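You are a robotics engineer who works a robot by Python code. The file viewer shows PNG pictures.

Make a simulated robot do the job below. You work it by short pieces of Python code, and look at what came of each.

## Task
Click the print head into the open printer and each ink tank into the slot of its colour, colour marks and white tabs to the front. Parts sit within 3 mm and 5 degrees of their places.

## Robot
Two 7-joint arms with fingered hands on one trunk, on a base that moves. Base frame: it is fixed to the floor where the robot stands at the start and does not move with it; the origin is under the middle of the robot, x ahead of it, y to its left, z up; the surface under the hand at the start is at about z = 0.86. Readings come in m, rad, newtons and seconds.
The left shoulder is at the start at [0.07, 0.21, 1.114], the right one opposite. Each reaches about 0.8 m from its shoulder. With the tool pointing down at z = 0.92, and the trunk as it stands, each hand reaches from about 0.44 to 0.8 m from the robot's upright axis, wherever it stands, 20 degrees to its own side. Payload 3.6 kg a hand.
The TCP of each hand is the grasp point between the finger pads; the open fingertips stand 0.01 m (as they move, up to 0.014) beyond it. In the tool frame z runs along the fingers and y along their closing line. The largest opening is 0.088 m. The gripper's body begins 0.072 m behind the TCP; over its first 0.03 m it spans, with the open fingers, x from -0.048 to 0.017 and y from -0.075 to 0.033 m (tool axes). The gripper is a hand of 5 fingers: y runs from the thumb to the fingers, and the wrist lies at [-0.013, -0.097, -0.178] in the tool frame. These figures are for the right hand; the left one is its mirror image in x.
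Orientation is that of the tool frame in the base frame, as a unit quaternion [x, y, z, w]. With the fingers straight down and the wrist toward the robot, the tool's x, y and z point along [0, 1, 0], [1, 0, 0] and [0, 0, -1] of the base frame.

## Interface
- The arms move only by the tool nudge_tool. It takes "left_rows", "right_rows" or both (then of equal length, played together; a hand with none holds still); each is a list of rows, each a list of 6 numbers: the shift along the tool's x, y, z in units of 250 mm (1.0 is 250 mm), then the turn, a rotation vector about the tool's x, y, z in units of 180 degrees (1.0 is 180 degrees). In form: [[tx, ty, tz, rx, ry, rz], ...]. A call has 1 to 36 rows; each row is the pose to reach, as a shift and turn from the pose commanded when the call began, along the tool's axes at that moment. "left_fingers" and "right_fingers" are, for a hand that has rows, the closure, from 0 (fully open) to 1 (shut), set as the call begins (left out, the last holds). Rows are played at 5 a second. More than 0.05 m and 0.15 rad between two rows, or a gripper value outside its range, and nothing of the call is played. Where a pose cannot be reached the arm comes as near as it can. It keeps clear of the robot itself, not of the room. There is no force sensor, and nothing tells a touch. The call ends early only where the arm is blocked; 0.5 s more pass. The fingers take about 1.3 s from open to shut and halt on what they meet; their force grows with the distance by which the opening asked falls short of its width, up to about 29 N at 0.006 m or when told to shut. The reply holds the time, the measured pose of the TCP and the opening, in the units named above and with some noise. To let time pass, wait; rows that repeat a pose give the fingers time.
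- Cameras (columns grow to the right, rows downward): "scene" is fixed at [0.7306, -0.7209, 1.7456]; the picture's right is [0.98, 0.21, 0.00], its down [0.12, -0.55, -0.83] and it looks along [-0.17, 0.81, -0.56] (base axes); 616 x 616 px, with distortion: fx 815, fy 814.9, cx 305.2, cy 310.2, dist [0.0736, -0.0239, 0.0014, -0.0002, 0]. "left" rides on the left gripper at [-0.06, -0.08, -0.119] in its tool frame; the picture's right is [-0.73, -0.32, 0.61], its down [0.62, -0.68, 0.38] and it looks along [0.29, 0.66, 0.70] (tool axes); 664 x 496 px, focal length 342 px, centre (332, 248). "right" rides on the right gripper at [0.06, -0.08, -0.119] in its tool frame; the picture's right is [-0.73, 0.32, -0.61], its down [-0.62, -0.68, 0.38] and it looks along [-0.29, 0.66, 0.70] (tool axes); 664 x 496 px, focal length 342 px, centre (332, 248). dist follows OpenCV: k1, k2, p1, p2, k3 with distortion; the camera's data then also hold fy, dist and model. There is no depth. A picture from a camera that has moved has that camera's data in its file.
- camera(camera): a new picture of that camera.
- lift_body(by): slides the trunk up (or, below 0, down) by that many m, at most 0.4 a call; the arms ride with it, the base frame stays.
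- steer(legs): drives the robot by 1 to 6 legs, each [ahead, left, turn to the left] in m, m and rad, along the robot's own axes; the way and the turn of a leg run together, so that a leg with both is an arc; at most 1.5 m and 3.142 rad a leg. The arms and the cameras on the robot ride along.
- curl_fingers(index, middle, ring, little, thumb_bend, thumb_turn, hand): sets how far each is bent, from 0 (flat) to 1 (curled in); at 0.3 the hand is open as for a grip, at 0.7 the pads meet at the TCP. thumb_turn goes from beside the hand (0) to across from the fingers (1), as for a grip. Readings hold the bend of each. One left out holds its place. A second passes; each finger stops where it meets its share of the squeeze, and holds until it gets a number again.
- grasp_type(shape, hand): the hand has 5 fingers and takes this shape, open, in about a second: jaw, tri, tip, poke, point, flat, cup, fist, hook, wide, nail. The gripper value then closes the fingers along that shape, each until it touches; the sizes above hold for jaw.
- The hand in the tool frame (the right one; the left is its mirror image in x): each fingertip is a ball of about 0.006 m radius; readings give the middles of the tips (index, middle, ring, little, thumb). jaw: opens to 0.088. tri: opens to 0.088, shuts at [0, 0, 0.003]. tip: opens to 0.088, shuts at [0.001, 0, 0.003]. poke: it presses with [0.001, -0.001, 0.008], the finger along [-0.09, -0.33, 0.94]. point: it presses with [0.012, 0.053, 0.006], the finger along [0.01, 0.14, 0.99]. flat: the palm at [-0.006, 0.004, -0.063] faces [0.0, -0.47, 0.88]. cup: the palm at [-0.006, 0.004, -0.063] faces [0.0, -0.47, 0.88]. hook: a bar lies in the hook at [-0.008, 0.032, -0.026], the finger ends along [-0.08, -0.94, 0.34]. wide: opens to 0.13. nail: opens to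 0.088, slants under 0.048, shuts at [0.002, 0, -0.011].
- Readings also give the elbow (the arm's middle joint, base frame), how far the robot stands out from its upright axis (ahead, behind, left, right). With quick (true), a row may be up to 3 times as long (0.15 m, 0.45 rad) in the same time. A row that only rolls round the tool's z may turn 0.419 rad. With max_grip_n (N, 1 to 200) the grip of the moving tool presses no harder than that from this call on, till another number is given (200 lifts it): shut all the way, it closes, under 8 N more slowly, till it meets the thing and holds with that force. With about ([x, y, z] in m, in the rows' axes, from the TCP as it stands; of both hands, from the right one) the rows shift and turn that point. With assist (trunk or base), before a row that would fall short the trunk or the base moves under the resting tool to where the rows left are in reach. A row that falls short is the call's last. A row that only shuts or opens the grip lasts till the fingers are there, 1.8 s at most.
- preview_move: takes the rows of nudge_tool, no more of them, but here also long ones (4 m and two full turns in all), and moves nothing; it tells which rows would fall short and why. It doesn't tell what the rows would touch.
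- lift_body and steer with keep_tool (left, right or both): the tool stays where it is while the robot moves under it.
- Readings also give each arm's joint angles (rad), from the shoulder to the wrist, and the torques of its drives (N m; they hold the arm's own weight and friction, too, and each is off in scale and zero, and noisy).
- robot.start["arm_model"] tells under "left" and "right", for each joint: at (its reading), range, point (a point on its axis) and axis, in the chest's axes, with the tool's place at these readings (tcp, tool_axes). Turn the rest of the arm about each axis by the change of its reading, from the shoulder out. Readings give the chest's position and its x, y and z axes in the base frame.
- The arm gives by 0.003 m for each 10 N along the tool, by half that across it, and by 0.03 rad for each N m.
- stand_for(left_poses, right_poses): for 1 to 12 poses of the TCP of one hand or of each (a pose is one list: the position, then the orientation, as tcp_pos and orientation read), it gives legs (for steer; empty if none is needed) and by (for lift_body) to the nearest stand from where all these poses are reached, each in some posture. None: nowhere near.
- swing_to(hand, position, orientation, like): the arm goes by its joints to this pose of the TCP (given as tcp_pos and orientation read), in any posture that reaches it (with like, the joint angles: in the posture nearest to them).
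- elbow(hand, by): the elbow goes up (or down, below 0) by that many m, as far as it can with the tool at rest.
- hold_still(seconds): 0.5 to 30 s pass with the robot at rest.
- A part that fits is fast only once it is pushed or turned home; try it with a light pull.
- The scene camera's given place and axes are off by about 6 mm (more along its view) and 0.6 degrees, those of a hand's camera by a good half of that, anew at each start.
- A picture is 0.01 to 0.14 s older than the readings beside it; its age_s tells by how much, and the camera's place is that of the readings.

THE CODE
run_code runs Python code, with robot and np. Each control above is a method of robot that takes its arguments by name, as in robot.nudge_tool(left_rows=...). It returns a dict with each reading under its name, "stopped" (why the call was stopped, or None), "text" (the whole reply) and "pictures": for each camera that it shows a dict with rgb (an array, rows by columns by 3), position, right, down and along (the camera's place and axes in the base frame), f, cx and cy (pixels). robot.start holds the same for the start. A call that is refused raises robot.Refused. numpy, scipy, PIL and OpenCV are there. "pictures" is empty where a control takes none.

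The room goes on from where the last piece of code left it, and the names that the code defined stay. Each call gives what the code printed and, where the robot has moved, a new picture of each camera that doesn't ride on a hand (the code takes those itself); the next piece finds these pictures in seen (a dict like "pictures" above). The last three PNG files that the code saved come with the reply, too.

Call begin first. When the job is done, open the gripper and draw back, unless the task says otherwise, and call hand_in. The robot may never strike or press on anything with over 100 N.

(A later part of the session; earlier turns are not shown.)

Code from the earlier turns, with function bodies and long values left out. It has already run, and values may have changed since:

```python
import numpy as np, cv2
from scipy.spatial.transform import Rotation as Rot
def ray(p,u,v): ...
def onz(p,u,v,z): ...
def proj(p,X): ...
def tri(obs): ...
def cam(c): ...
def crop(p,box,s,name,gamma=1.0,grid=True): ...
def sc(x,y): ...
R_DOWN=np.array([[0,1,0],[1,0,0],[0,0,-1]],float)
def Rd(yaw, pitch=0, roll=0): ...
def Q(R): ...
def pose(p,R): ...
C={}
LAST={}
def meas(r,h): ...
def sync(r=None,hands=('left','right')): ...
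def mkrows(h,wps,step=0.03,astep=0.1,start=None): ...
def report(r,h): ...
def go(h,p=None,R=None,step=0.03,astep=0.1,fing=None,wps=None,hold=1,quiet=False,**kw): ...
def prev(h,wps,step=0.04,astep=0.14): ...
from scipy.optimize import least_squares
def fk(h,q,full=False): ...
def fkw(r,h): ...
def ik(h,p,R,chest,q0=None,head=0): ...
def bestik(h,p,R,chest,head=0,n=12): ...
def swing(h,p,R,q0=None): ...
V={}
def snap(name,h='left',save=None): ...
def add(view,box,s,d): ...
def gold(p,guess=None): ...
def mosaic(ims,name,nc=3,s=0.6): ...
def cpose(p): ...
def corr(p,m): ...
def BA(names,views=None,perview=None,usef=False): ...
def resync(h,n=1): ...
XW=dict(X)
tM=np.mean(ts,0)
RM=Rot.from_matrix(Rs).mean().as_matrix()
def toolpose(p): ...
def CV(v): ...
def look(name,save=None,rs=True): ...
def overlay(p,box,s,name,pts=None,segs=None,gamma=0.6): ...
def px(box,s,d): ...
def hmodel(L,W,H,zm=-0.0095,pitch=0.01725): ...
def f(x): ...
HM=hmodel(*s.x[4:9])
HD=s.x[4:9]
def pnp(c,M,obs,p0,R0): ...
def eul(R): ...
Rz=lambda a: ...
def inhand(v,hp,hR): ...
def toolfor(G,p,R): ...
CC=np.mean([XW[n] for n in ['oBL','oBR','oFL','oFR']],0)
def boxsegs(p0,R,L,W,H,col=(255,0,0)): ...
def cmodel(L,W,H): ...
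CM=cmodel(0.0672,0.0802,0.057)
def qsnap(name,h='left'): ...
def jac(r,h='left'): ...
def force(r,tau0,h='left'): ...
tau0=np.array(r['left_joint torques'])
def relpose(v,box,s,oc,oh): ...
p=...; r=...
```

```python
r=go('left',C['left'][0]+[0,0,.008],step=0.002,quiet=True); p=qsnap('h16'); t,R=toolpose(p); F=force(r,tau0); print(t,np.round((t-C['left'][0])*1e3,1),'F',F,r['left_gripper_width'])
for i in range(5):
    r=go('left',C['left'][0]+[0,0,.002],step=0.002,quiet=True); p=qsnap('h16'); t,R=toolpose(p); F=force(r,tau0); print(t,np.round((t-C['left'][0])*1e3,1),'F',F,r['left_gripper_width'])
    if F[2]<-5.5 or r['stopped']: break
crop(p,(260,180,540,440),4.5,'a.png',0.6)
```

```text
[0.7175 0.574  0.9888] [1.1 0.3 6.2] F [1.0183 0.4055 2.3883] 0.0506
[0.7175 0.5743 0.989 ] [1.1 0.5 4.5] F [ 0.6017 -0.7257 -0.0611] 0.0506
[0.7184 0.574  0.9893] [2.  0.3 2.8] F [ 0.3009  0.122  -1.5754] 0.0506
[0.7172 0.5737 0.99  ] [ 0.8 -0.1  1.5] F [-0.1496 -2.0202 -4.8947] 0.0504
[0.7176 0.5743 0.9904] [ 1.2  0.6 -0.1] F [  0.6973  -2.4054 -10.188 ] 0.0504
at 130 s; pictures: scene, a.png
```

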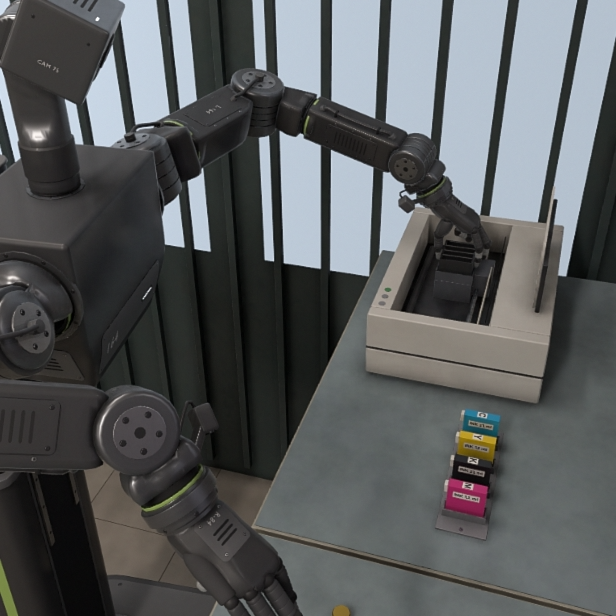

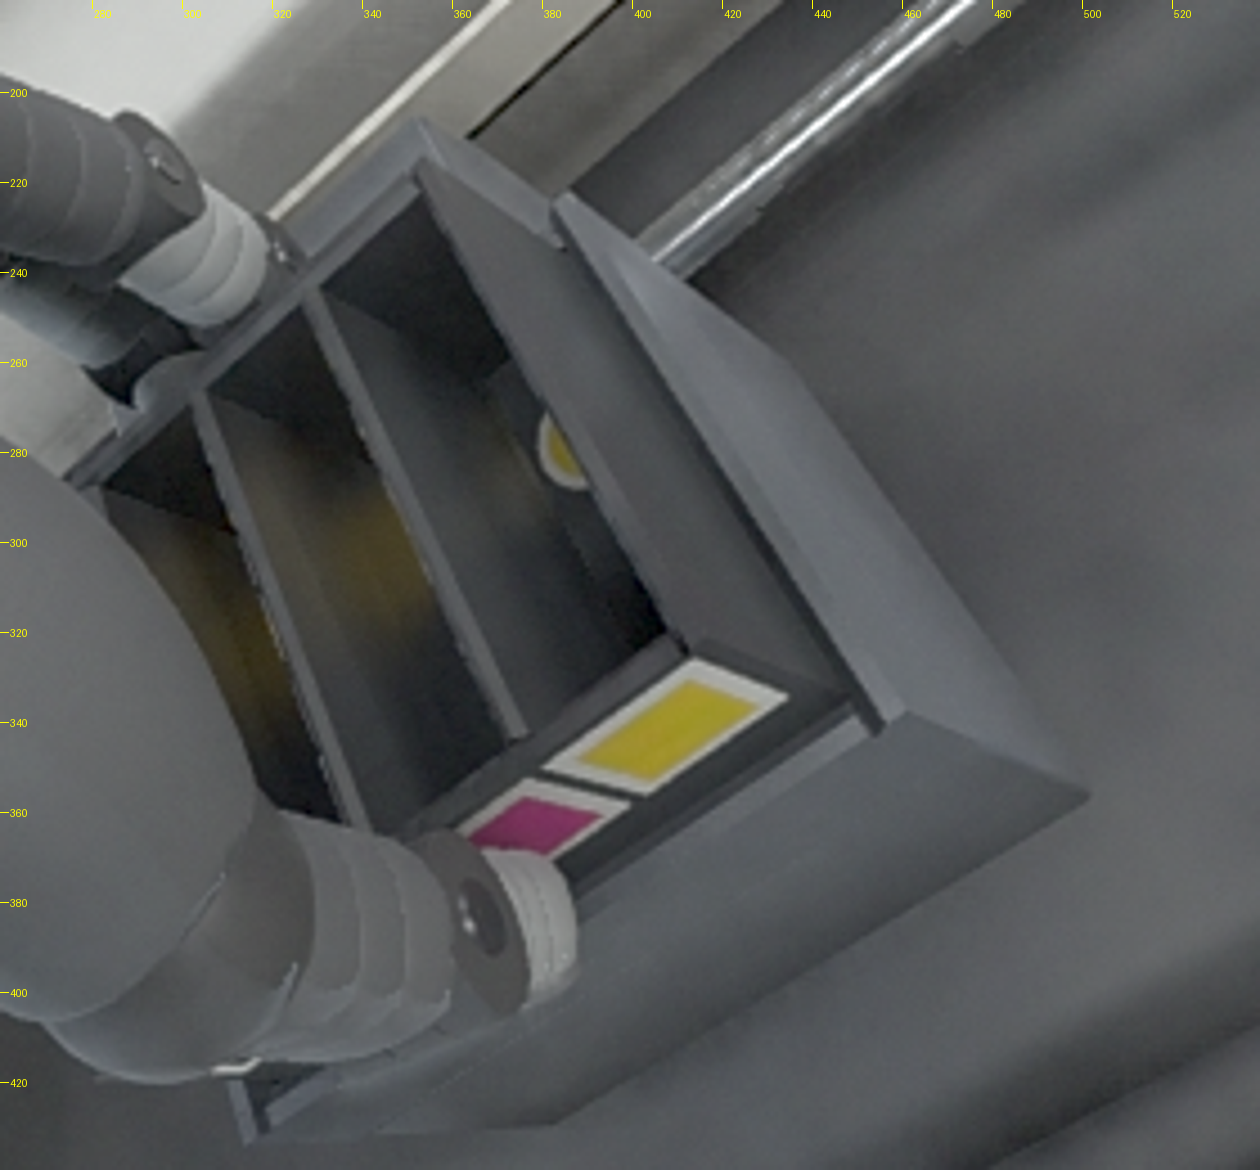

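```python
relpose('h16',(260,180),4.5,dict(oBR=(569,189),oFR=(907,708),oFL=(245,1145),bFR=(1092,795),bFL=(556,1123),bBR=(785,360)),dict(HBR=(423,155),mY=(667,731),HFR=(703,637),HFL=(94,1078)))
r=go('left',C['left'][0]+[0,0,-.0035],step=0.002)
r=go('left',fing=0.15,hold=5); print(r['left_fingertips'])
r=go('left',C['left'][0]+[0,0,.045],step=0.008); look('tmp')
r=go('left',[0.715,0.60,1.05],Rd(-5.4)); look('s1',save='a.png')
r=go('left',[0.76,0.63,1.06],Rd(-5.4)); look('s2',save='b.png')
r=go('left',[0.70,0.585,1.06],Rd(-45)); look('s3',save='c.png')
```

```text
res [-0.5  0.6 -0.2  0.3  1.  -0.9  1.3 -0.1 -1.6  0.9 -0.4 -0.8]
res [ 0.2 -0.  -0.2 -0.4  0.   0.3  0.   0.2]
carr [0.7187 0.5753 0.9761] [-5.29 -0.07  0.25] head [0.7183 0.5754 1.0004] [-5.23  0.01 -0.51]
rel [-0.0004  0.0001  0.0244] [ 0.06  0.08 -0.75] bottom [-0.0004 -0.0004 -0.0151]
[left t=130.2] tcp [0.7175 0.5731 0.9899] err mm [ 1.1 -0.7  2.9] deg [-0.12 -0.1  -0.18] w 0.0504 stop None
[left t=132.4] tcp [0.7173 0.5739 0.9876] err mm [0.9 0.1 0.6] deg [-0.2  -0.01 -0.18] w 0.0752 stop None
[[-0.0075, 0.0431, 0.0021], [0.0072, 0.043, 0.0023], [0.0208, -0.0059, -0.0463], [0.0306, -0.0068, -0.0522], [-0.0003, -0.0454, 0.0033]]
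[left t=134.1] tcp [0.7165 0.575  1.0327] err mm [0.1 1.2 0.7] deg [-0.2  -0.01 -0.18] w 0.0752 stop None
tmp tool [0.7168 0.5755 1.0321] vs cmd mm [0.4 1.7 0.1] [-0.12  0.03 -0.11]
[left t=135.6] tcp [0.7168 0.5987 1.0503] err mm [ 1.8 -1.3  0.3] deg [ 0.25  0.23 -0.03] w 0.0752 stop None
s1 tool [0.7163 0.5986 1.0504] vs cmd mm [ 1.3 -1.4  0.4] [ 0.19  0.3  -0.03]
[left t=137.3] tcp [0.7591 0.6301 1.0608] err mm [-0.9  0.1  0.8] deg [-0.33 -0.15  0.13] w 0.0752 stop None
s2 tool [0.7592 0.6301 1.061 ] vs cmd mm [-0.8  0.1  1. ] [-0.21 -0.25 -0.04]
[left t=139.8] tcp [0.7004 0.5854 1.0596] err mm [ 0.4  0.4 -0.4] deg [ 0.09 -0.21 -0.23] w 0.0752 stop None
s3 tool [0.7002 0.5847 1.0589] vs cmd mm [ 0.2 -0.3 -1.1] [ 0.19 -0.12 -0.14]
at 140 s; pictures: scene, a.png, b.png, c.png
```

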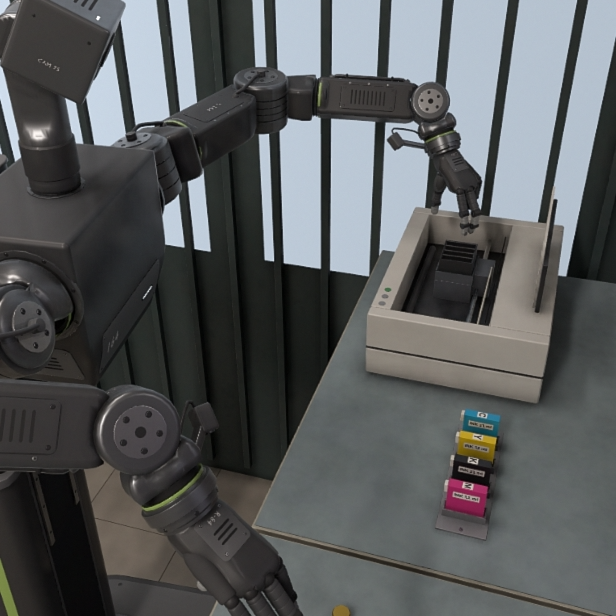

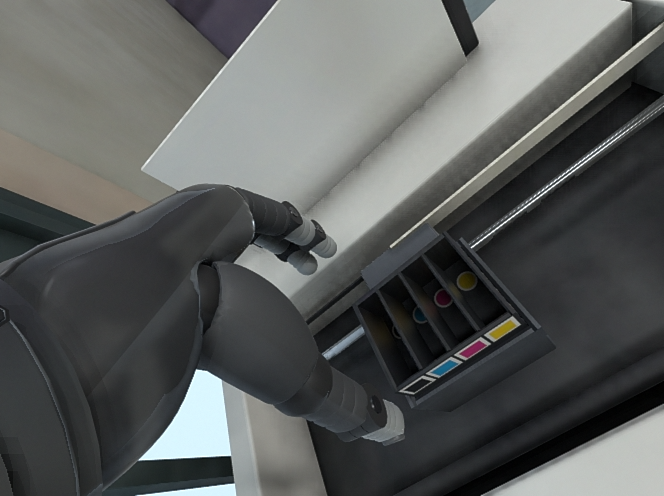

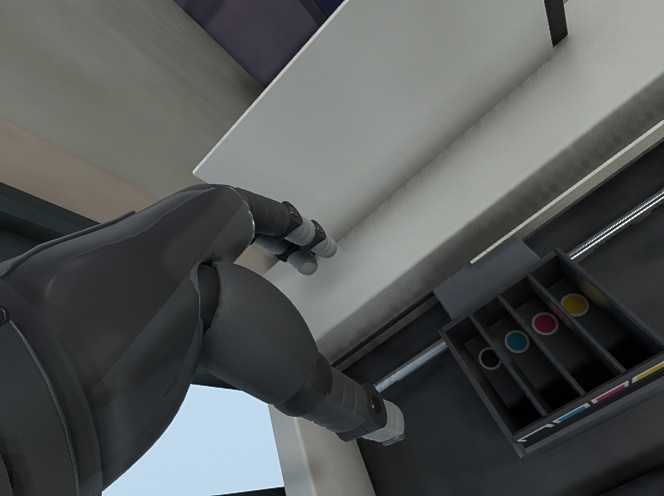

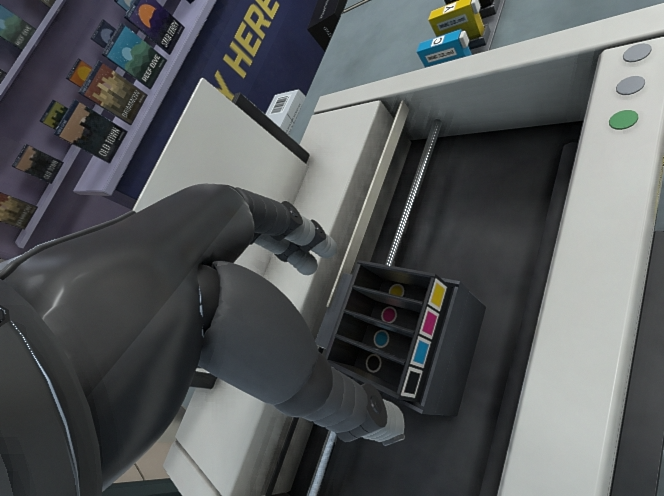

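```python
crop(V['s1'],(340,215,570,425),5,'a.png',0.55)
crop(V['s2'],(425,230,664,470),5,'b.png',0.55)
crop(V['s3'],(310,250,500,430),6,'c.png',0.55)
```

```text
at 140 s; pictures: a.png, b.png, c.png
```

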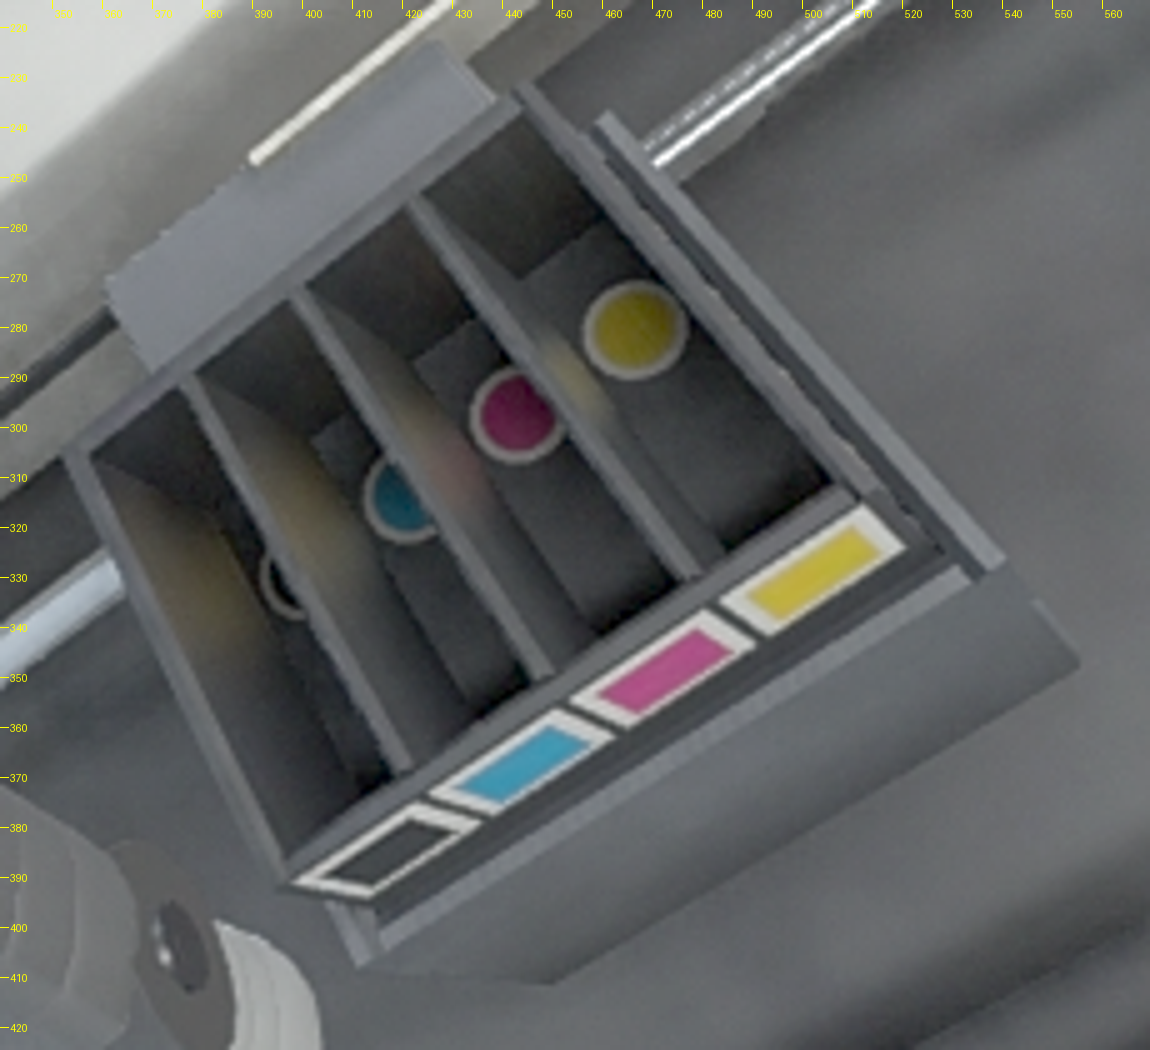

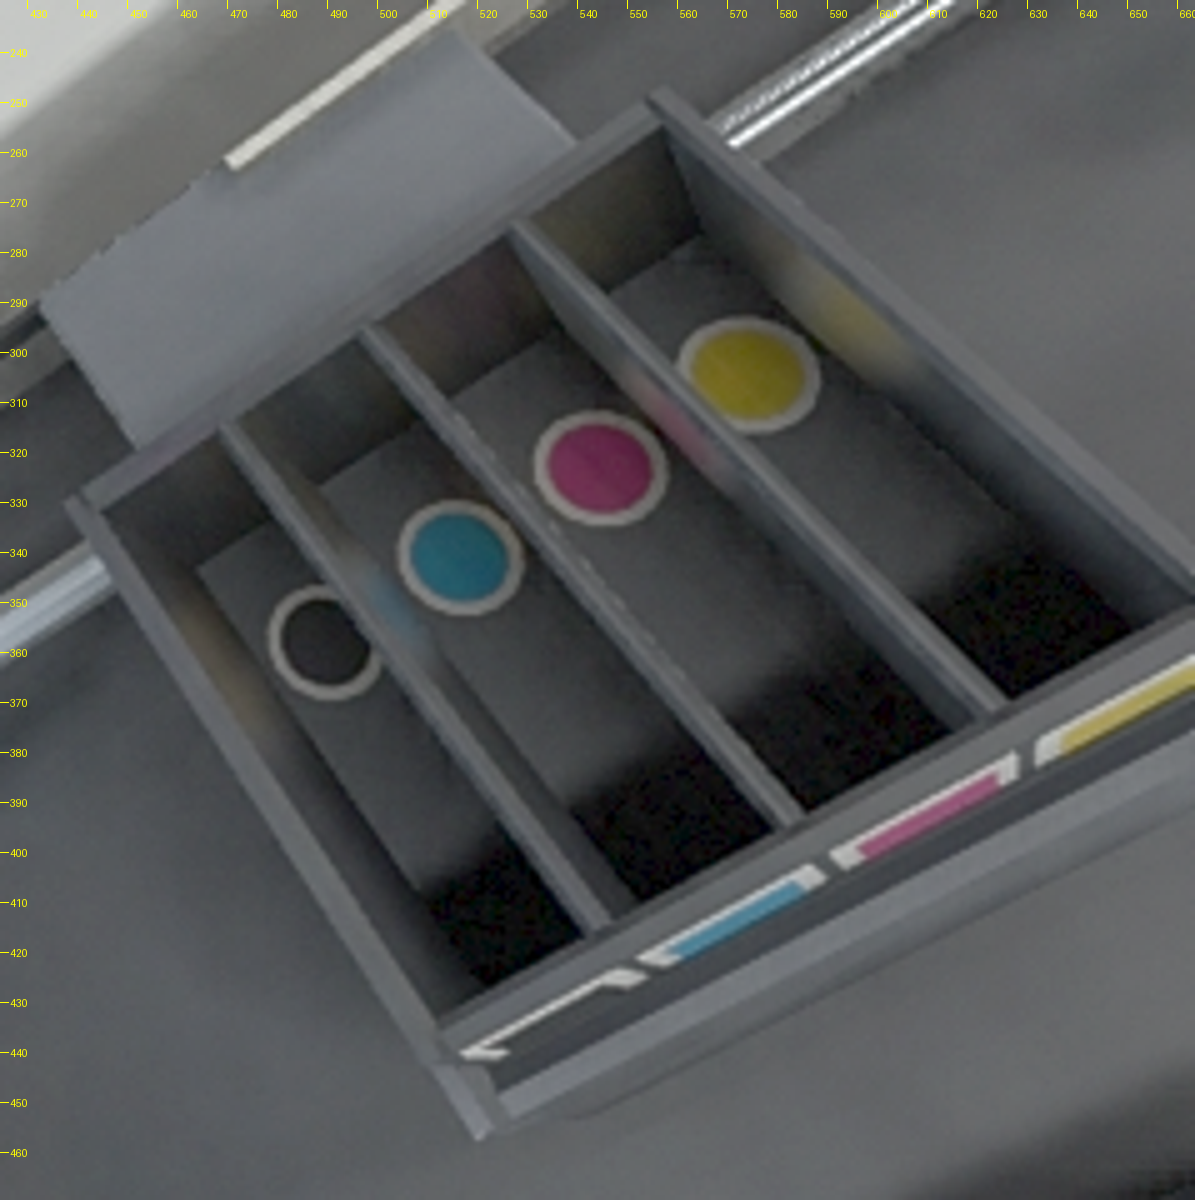

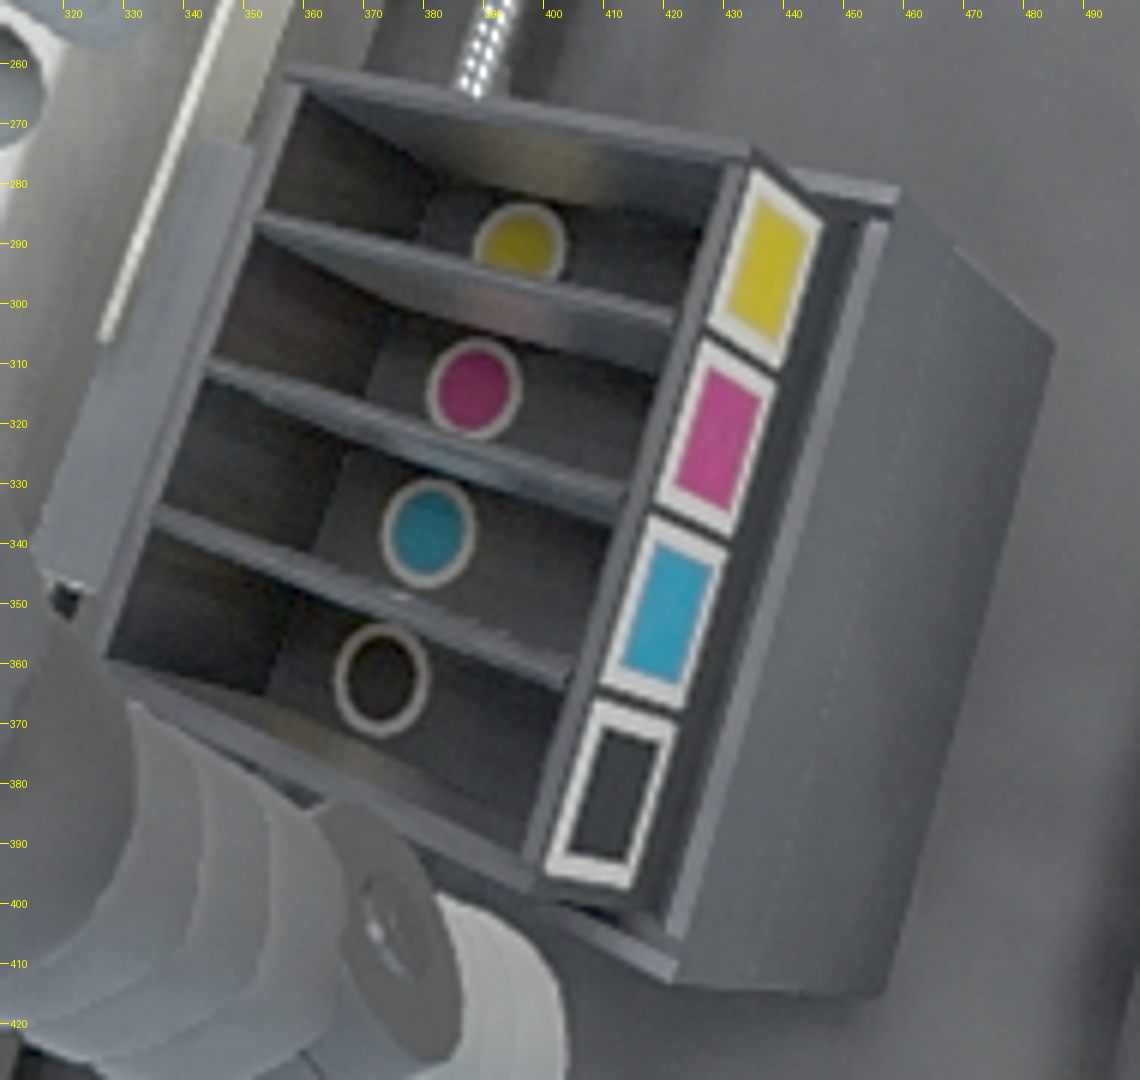

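```python
add('s1',(340,215),5,dict(SBL=(61,452),SBR=(528,83),SFR=(882,490),SFL=(281,886),oBR=(609,110),oFR=(1006,560),oFL=(358,968),bFR=(1081,662),bFL=(553,983),dY=(635,330),dM=(519,414),dC=(410,495),sY=(812,572),sM=(665,670),sC=(522,763),sK=(388,851)))
add('s2',(425,230),5,dict(SBL=(64,503),SBR=(664,87),SFL=(436,1062),oFL=(480,1141),dY=(748,374),dM=(601,468),dC=(460,558),dK=(327,643)))
add('s3',(310,250),6,dict(SBR=(287,65),SFR=(753,146),SFL=(532,897),oFR=(900,186),oFL=(673,984),bFR=(1057,345),bFL=(884,995),dY=(520,251),dM=(474,389),dC=(428,533),dK=(381,680),sY=(767,272),sM=(717,438),sC=(665,613),sK=(613,794)))
names=['g1','g2','g3','g4','oBL','oBR','oFR','oFL','bFR','bFL','SBL','SBR','SFR','SFL','dY','dM','dC','dK','sY','sM','sC','sK']+[a+b for a in 'YKM' for b in ['BL','BR','FL','FR']]+['HBL','HBR','HFL','HFR','HFLb','HFRb','mC','mM','mY']
s,vs=BA(names,perview=(0.0007,0.0015))
X2=dict(zip(names,s.x[6:6+3*len(names)].reshape(-1,3)))
for n in names: print(n,X2[n])
print(np.abs(s.fun).max())
```

```text
mount [ 0.0021 -1.7147  0.3189] [0.2949 0.2487 0.1538] [] sd [1.215  1.0612 1.435 ] [0.1741 0.1468 0.1913]
g1 [0.7417 0.5979 0.9587]
g2 [0.7369 0.5481 0.9589]
g3 [0.7249 0.5492 0.9593]
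g4 [0.7296 0.5988 0.9589]
oBL [0.7562 0.6117 0.9757]
oBR [0.7481 0.5317 0.9766]
oFR [0.6813 0.5379 0.9767]
oFL [0.6886 0.618  0.977 ]
bFR [0.6823 0.5387 0.9181]
bFL [0.6889 0.6168 0.9198]
SBL [0.7509 0.6083 0.9994]
SBR [0.7444 0.5369 0.9995]
SFR [0.6863 0.5419 0.9999]
SFL [0.6931 0.6127 0.9985]
dY [0.7282 0.5481 0.9682]
dM [0.7295 0.5653 0.9689]
dC [0.7312 0.5825 0.9685]
dK [0.7326 0.5996 0.9686]
sY [0.6874 0.5518 0.99  ]
sM [0.6886 0.5687 0.9907]
sC [0.69   0.5859 0.9913]
sK [0.6913 0.6028 0.9916]
YBL [0.8045 0.1871 0.9176]
YBR [0.8033 0.1732 0.9176]
YFL [0.7522 0.1922 0.9178]
YFR [0.751  0.1783 0.9176]
KBL [0.8    0.1373 0.9171]
KBR [0.7986 0.1233 0.9174]
KFL [0.748  0.1418 0.9173]
KFR [0.7467 0.1283 0.9176]
MBL [0.7958 0.0871 0.9168]
MBR [0.7946 0.0729 0.9166]
MFL [0.7437 0.0919 0.9162]
MFR [0.7421 0.0781 0.9167]
HBL [0.5887 0.0551 0.9002]
HBR [0.52   0.0749 0.9006]
HFL [0.6041 0.1111 0.9014]
HFR [0.5359 0.1306 0.9004]
HFLb [0.604  0.1112 0.8619]
HFRb [0.5359 0.1305 0.8606]
mC [0.5787 0.1186 0.8909]
mM [0.562  0.1234 0.8909]
mY [0.5456 0.128  0.8909]
0.5552517661094498
at 140 s; pictures: none, as the robot has not moved
```

```python
MNT=s.x[:6].copy(); XW.update(X2)
SC=np.mean([XW[n] for n in ['SBL','SBR','SFL','SFR']],0); print('head',SC)
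TK={k:np.mean([XW[k+n] for n in ['BL','BR','FL','FR']],0) for k in 'YKM'}
for k in TK:
    d=XW[k+'BL']+XW[k+'BR']-XW[k+'FL']-XW[k+'FR']; print(k,TK[k],np.degrees(np.arctan2(d[1],d[0])),np.linalg.norm(d)/2)
TK['C']=2*TK['Y']-TK['K']
YT=-5.4; ex=Rz(YT)@[1,0,0]; ey=Rz(YT)@[0,1,0]
W=[([0.70,0.56,1.10],Rd(YT)),([0.74,0.28,1.10],Rd(YT)),(TK['K']-0.002*ex+[0,0,0.06],Rd(YT))]
prev('left',W)
r=go('left',wps=W); 
robot.grasp_type(shape='tip',hand='left'); look('tmp')
r=go('left',TK['K']-0.002*ex+[0,0,0.02],Rd(YT),step=0.01,fing=0.1); p=look('k1')
def tsegs(c,R,col=(255,0,0)): return boxsegs(c,R,0.0523,0.014,0.055,col)
def tipsof(p):
    t,R=toolpose(p); return [t+R@np.array(p['rd']['left_fingertips'][i]) for i in (0,4)]
overlay(CV('k1'),(270,200,530,470),4,'a.png',tipsof(p),sum([tsegs(TK[k],Rz(YT)) for k in 'KM'],[]),0.7); print(tipsof(p))
```

```text
head [0.7187 0.575  0.9993]
Y [0.7778 0.1827 0.9176] -5.56249590923761 0.05253232996904228
K [0.7733 0.1327 0.9173] -5.234233384751345 0.052224209656556914
M [0.7691 0.0825 0.9166] -5.4906360941322205 0.052502828829303586
every row is in reach
left fingertips at the last pose, as now bent (base frame): [[0.814, 0.121, 0.976], [0.816, 0.136, 0.976], [0.768, 0.155, 1.025], [0.768, 0.165, 1.031], [0.727, 0.137, 0.976]]
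[left t=146.5] tcp [0.7715 0.1331 0.9772] err mm [ 0.2  0.2 -0.1] deg [-0.08  0.08  0.13] w 0.0752 stop None
tmp tool [0.7712 0.1334 0.9774] vs cmd mm [-0.1  0.6  0.1] [-0.07  0.11  0.15]
[left t=149.4] tcp [0.7718 0.1322 0.9397] err mm [ 0.5 -0.7  2.4] deg [-0.08  0.08  0.13] w 0.0782 stop None
k1 tool [0.773  0.133  0.9387] vs cmd mm [1.6 0.1 1.3] [-0.    0.14  0.13]
[array([0.8179, 0.1287, 0.9358]), array([0.727 , 0.1372, 0.9369])]
at 150 s; pictures: scene, a.png
```

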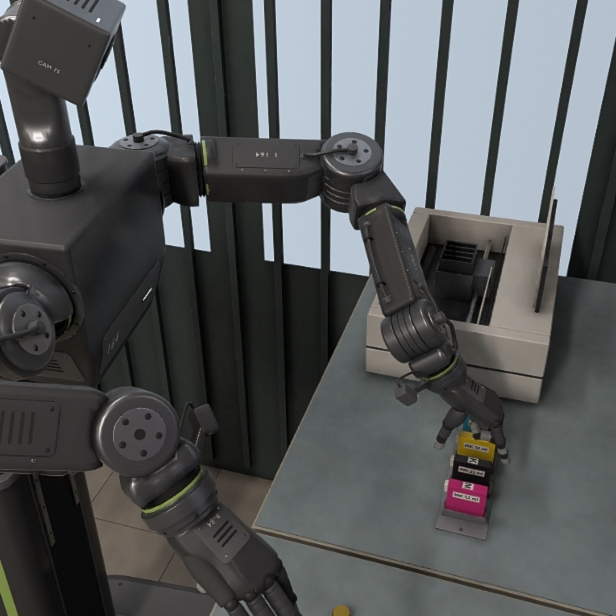

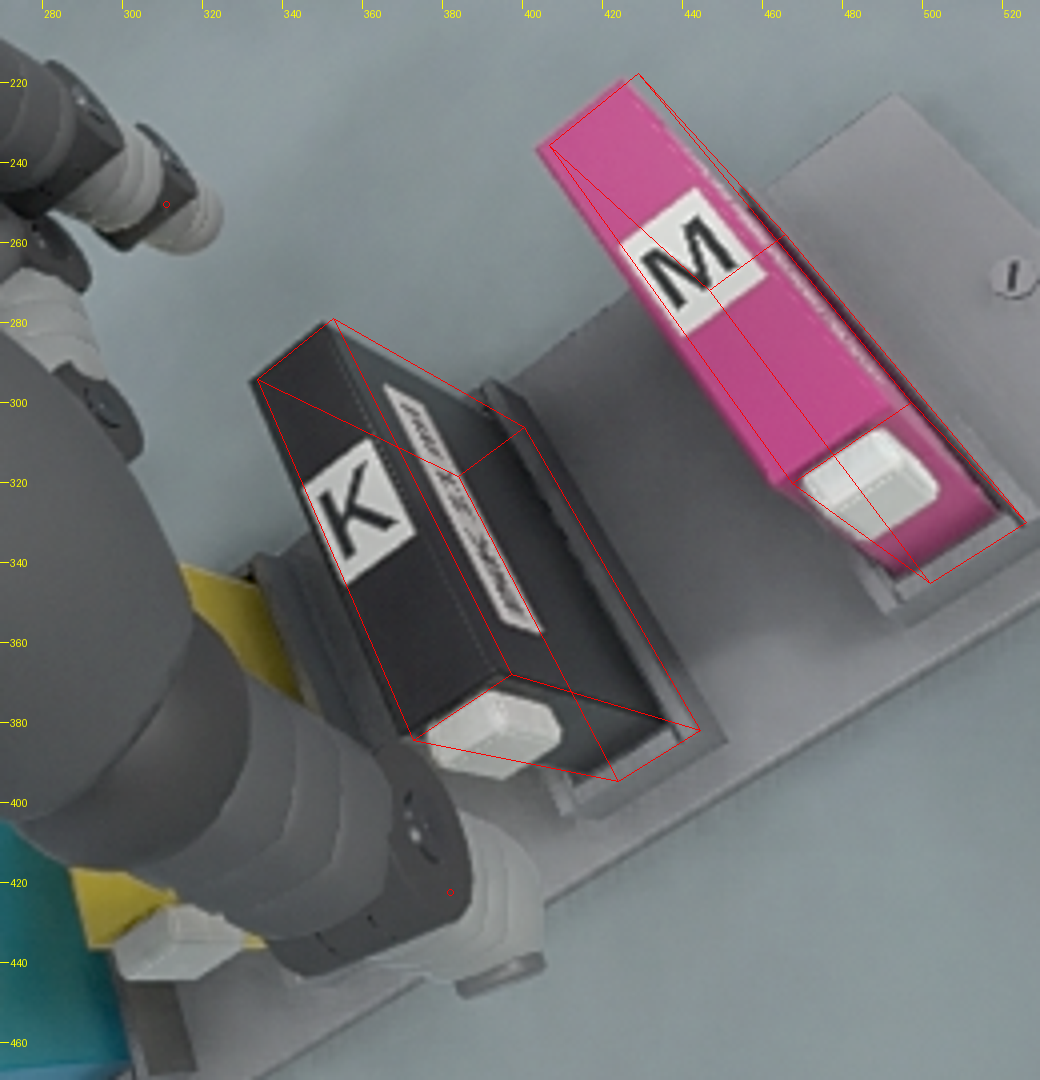

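```python
def refine(v,obs,sp=0.0008,sr=0.0015):
    c=CV(v)
    def f(d):
        cc=corr(c,d)
        return np.concatenate([d[:3]/sp*.4,d[3:]/sr*.4]+[proj(cc,XW[n])[0]-uv for n,uv in obs.items()])
    s=least_squares(f,np.zeros(6),x_scale=.001); cc=corr(c,s.x); print('refine',s.x[:3]*1e3,np.abs(s.fun[6:]).max())
    return cc
def tool_from_cam(cc):
    c2,R2=cpose(cc); Rc=R2@Rot.from_rotvec(MNT[3:6]).as_matrix().T; c=c2-Rc@MNT[:3]; R=Rc@RM.T; return c-R@tM,R
cc=refine('k1',px((270,200),4,dict(KBL=(248,382),KBR=(325,321),KFL=(401,741),KFR=(500,676),MBL=(535,149),MBR=(624,78),MFL=(775,487))))
t,R=tool_from_cam(cc); print(t,R.T@(TK['K']-t)); C['left']=(t,R)
r=go('left',TK['K']-0.002*ex+[0,0,-0.0045],Rd(YT),step=0.006); p=look('k2')
overlay(CV('k2'),(270,200,530,470),4,'a.png',tipsof(p),sum([tsegs(TK[k],Rz(YT)) for k in 'KM'],[]),0.7); print(tipsof(p))
```

```text
refine [ 1.1203 -0.517  -1.0424] 1.066070455307056
[0.7727 0.1318 0.9385] [0.0009 0.0006 0.0211]
[left t=151.5] tcp [0.7716 0.1337 0.9137] err mm [0.3 0.8 0.9] deg [ 0.07 -0.25 -0.35] w 0.0782 stop None
k2 tool [0.7708 0.1348 0.9129] vs cmd mm [-0.6  2.   0.1] [ 0.15 -0.27 -0.39]
[array([0.8156, 0.1302, 0.9103]), array([0.7248, 0.1395, 0.9108])]
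at 152 s; pictures: scene, a.png
```

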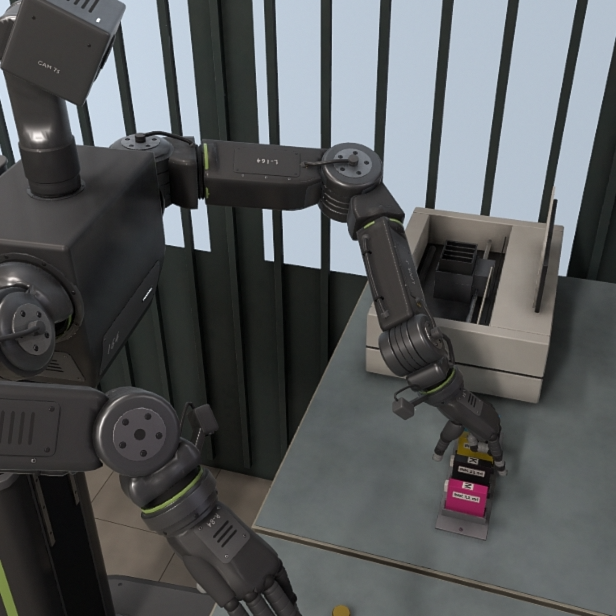

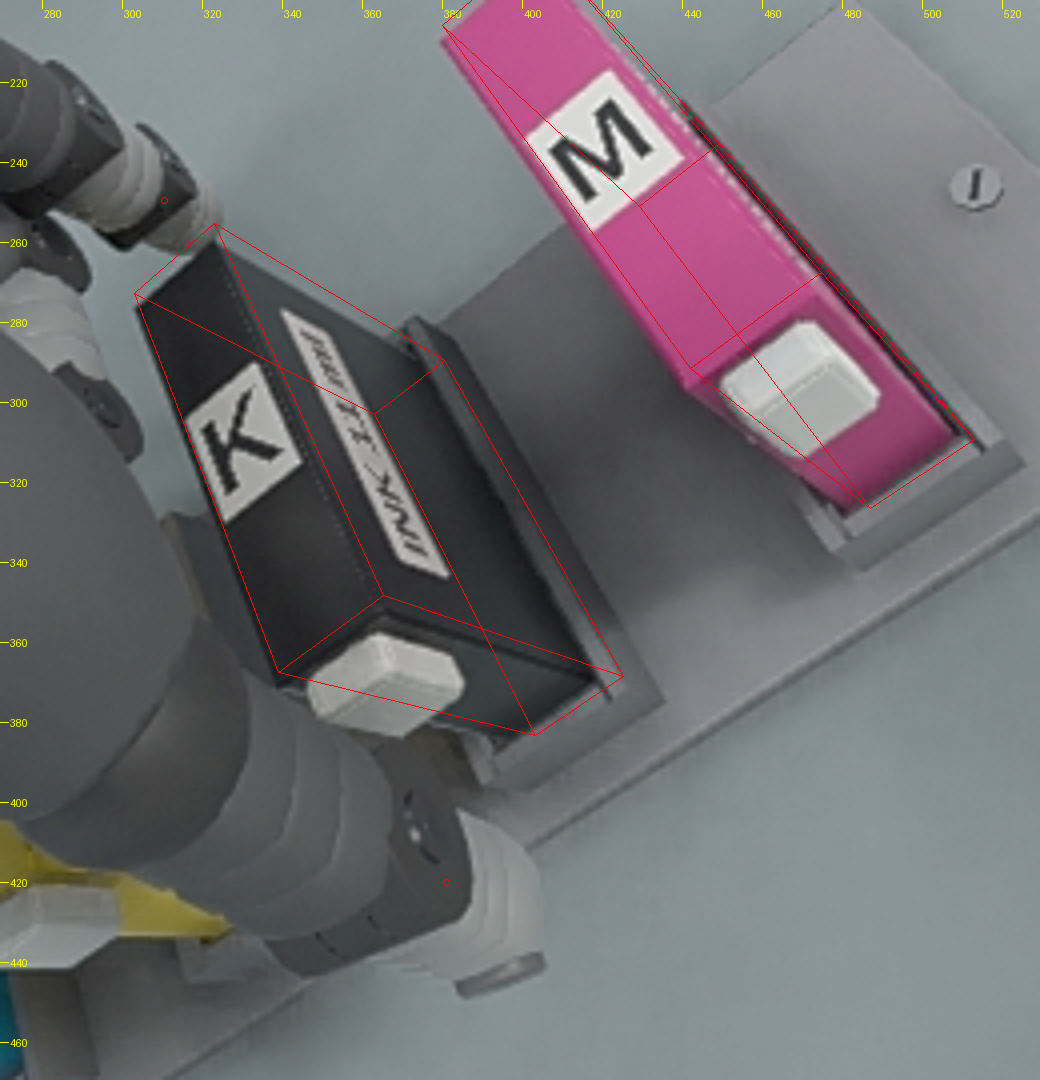

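```python
cc=refine('k2',px((270,200),4,dict(KBL=(135,307),KBR=(215,240),KFL=(277,687),KFR=(385,613),MBL=(440,42),MFL=(684,386),MFR=(815,290))))
t,R=tool_from_cam(cc); print(t,R.T@(TK['K']-t),eul(R@R_DOWN.T)); C['left']=(t,R)
r=go('left',TK['K']-0.002*ex+[0,0,-0.0045],Rd(YT),step=0.006,fing=0.24,hold=3); p=look('k3',rs=False); print(r['left_fingertips'])
overlay(CV('k3'),(270,200,530,470),4,'a.png',tipsof(p),None,0.7); print(tipsof(p))
```

```text
refine [ 0.1551 -1.4984 -0.9396] 1.3247630955334557
[0.7709 0.1338 0.9138] [-0.0009  0.0026 -0.0035] [-5.87 -0.29  0.19]
[left t=152.9] tcp [0.7729 0.1325 0.912 ] err mm [ 1.6 -0.4 -0.8] deg [-0.4   0.1   0.13] w 0.0667 stop None
k3 tool [0.7723 0.1338 0.9123] vs cmd mm [ 1.   0.9 -0.5] [-0.41  0.17  0.11]
[[0.0001, 0.0387, 0.0035], [0.0069, -0.0028, -0.0402], [0.0206, -0.0059, -0.0467], [0.0307, -0.0067, -0.052], [-0.0001, -0.0392, 0.0026]]
[array([0.8111, 0.1303, 0.9092]), array([0.7329, 0.1373, 0.9105])]
at 153 s; pictures: scene, a.png
```

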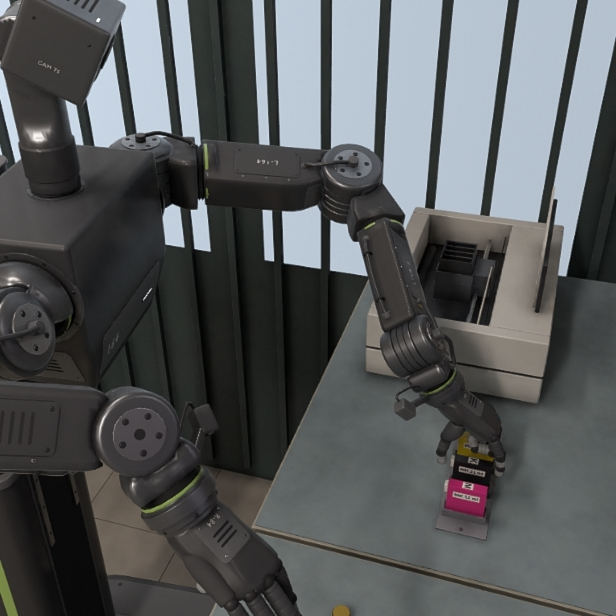

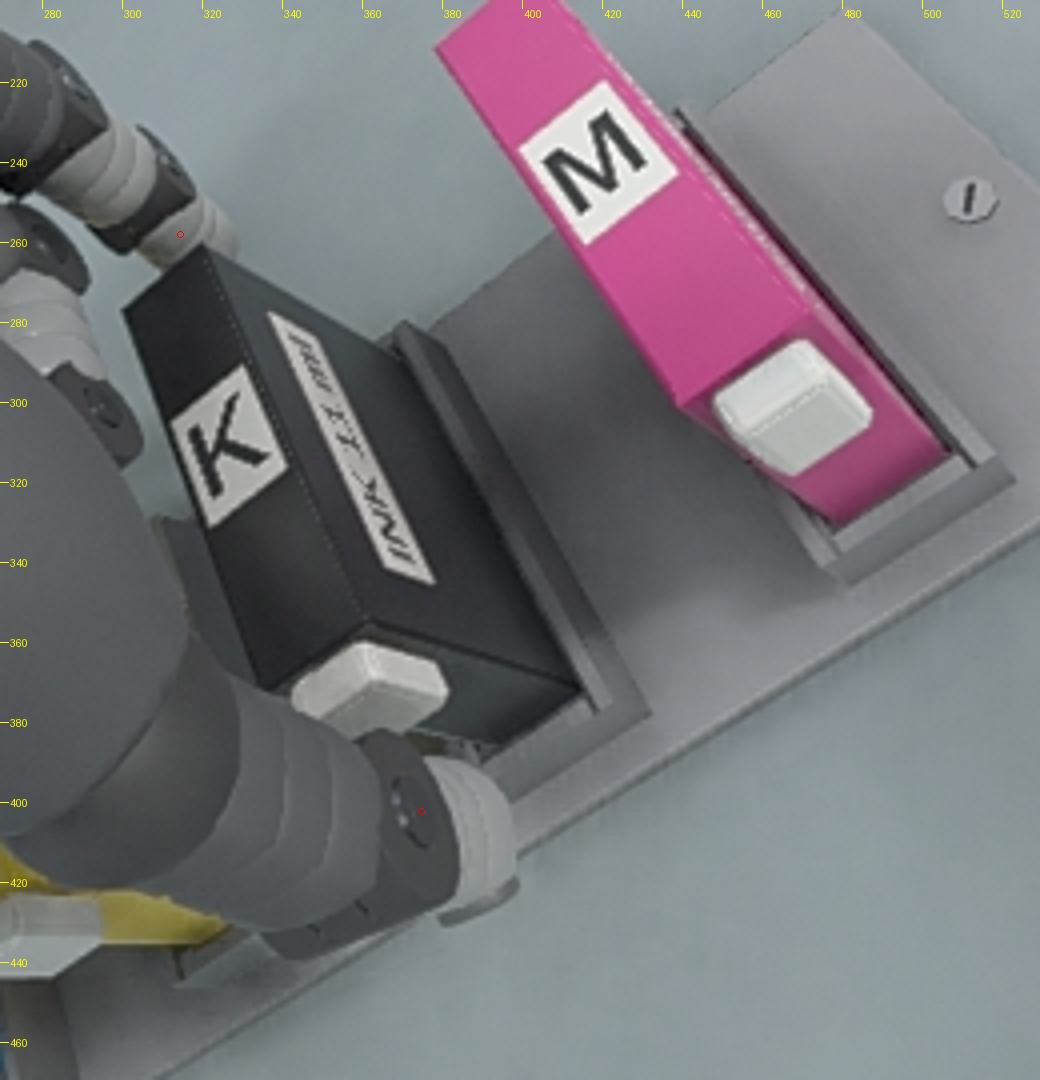

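```python
cc=refine('k3',px((270,200),4,dict(KBL=(122,312),KBR=(202,244),KFL=(261,694),KFR=(369,622),MBL=(434,49),MFL=(677,404),MFR=(808,308))))
t,R=tool_from_cam(cc); print(t,R.T@(TK['K']-t),eul(R@R_DOWN.T))
r=go('left',fing=1.0,hold=8,max_grip_n=6); print(r['left_fingertips'],r['left_bend'])
r=go('left',fing=1.0,hold=5,max_grip_n=14); print(r['left_fingertips'],r['left_bend'])
p=look('k4',rs=False)
overlay(CV('k4'),(270,200,530,470),4,'a.png',tipsof(p),None,0.7); print(tipsof(p))
crop(cam('scene'),(420,400,530,530),8,'b.png',0.7)
```

```text
refine [ 1.3787 -0.6179 -1.1016] 0.8454076003060891
[0.7712 0.1325 0.9126] [ 0.0003  0.0021 -0.0047] [-5.33  0.15 -0.49]
[left t=156.2] tcp [0.7729 0.1325 0.9121] err mm [ 1.6 -0.4 -0.7] deg [-0.32  0.18  0.13] w 0.0541 stop None
[[0.0002, 0.0323, 0.0038], [0.0081, -0.0017, -0.0483], [0.0207, -0.0037, -0.0555], [0.0313, -0.0049, -0.0588], [0.0006, -0.0327, 0.0026]] [0.46, 1.0, 1.0, 1.0, 0.45, 1.0]
[left t=157.5] tcp [0.7729 0.1325 0.912 ] err mm [ 1.6 -0.4 -0.8] deg [-0.4   0.1   0.13] w 0.0518 stop None
[[-0.0002, 0.032, 0.0028], [0.0077, -0.002, -0.05], [0.0205, -0.0035, -0.0544], [0.0313, -0.0049, -0.0588], [0.0009, -0.0317, 0.0029]] [0.46, 1.0, 1.0, 1.0, 0.47, 1.0]
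k4 tool [0.7723 0.1338 0.9123] vs cmd mm [ 1.   1.  -0.5] [-0.41  0.17  0.11]
[array([0.8042, 0.1307, 0.9094]), array([0.7408, 0.1376, 0.9095])]
at 158 s; pictures: scene, a.png, b.png
```

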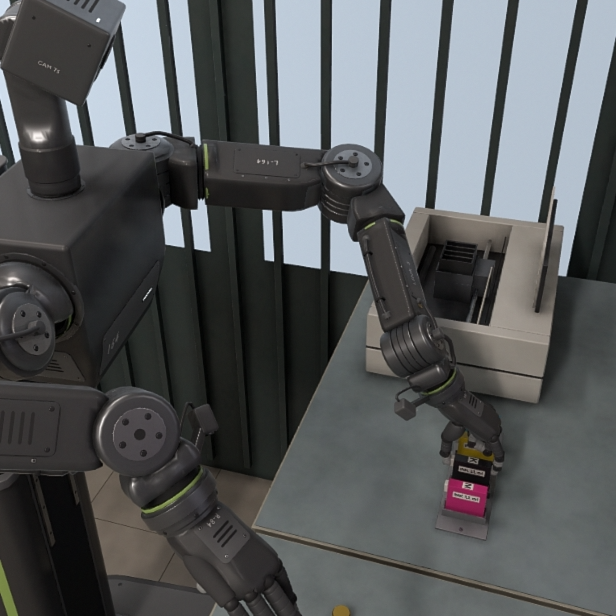

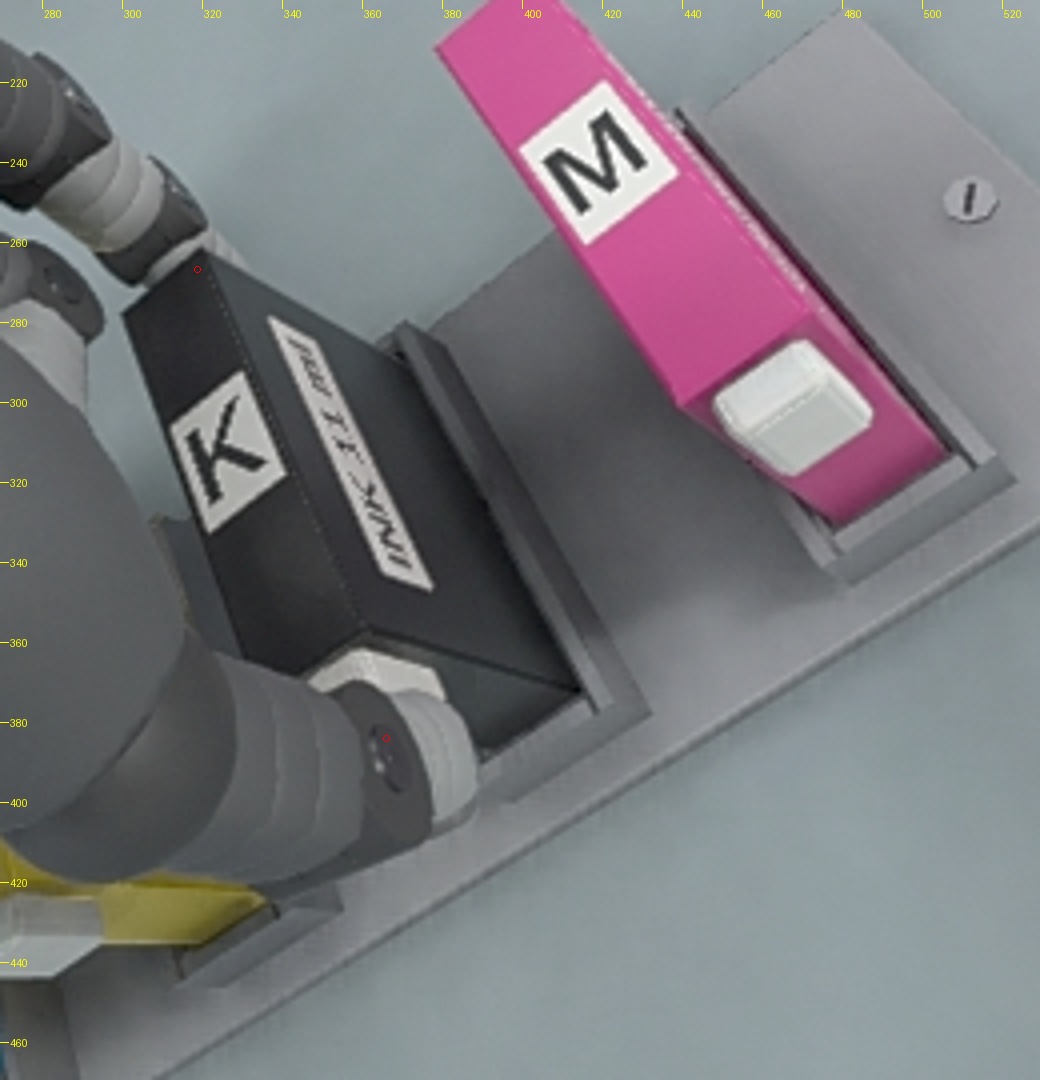

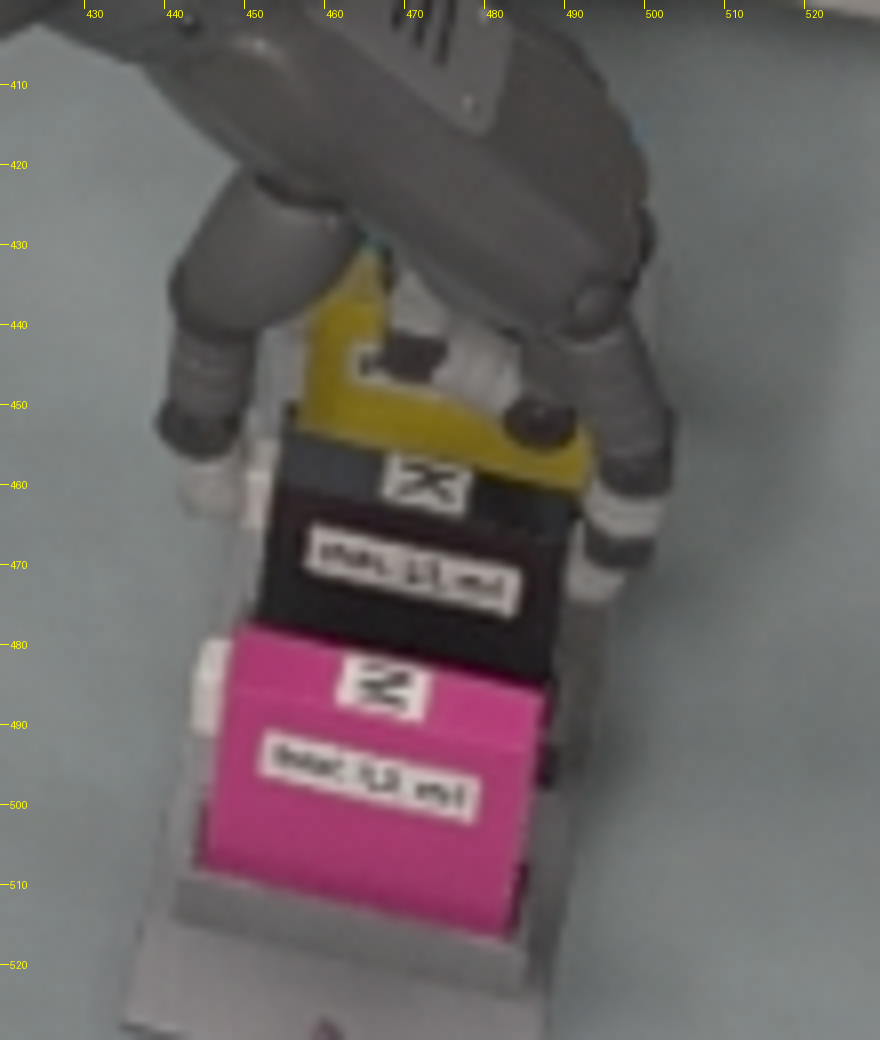

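```python
tau0=np.array(LAST['r']['left_joint torques'])
r=go('left',C['left'][0]+[0,0,0.016],step=0.004); print(force(r,tau0),r['left_fingertips'])
r=go('left',C['left'][0]+[0,0,0.06],step=0.012); print(force(r,tau0),r['left_fingertips'])
p=look('k5'); crop(p,(280,230,460,420),6,'a.png',0.6)
```

```text
[left t=159.2] tcp [0.7709 0.1325 0.9284] err mm [-0.4 -0.4 -0.4] deg [-0.4   0.1   0.13] w 0.0518 stop None
[ 1.618  -0.841  -2.4431] [[-0.0002, 0.032, 0.0028], [0.0077, -0.002, -0.05], [0.0205, -0.0035, -0.0544], [0.0313, -0.0049, -0.0588], [0.0009, -0.0317, 0.0029]]
[left t=160.9] tcp [0.772  0.1329 0.9874] err mm [ 0.7  0.  -1.4] deg [-0.4   0.1   0.13] w 0.0518 stop None
[ 0.9019 -0.1558 -1.6008] [[-0.0002, 0.032, 0.0028], [0.0077, -0.002, -0.05], [0.0205, -0.0035, -0.0544], [0.0313, -0.0049, -0.0588], [0.0009, -0.0317, 0.0029]]
k5 tool [0.7723 0.1331 0.9878] vs cmd mm [ 1.   0.3 -1.1] [-0.39  0.13  0.18]
at 161 s; pictures: scene, a.png
```

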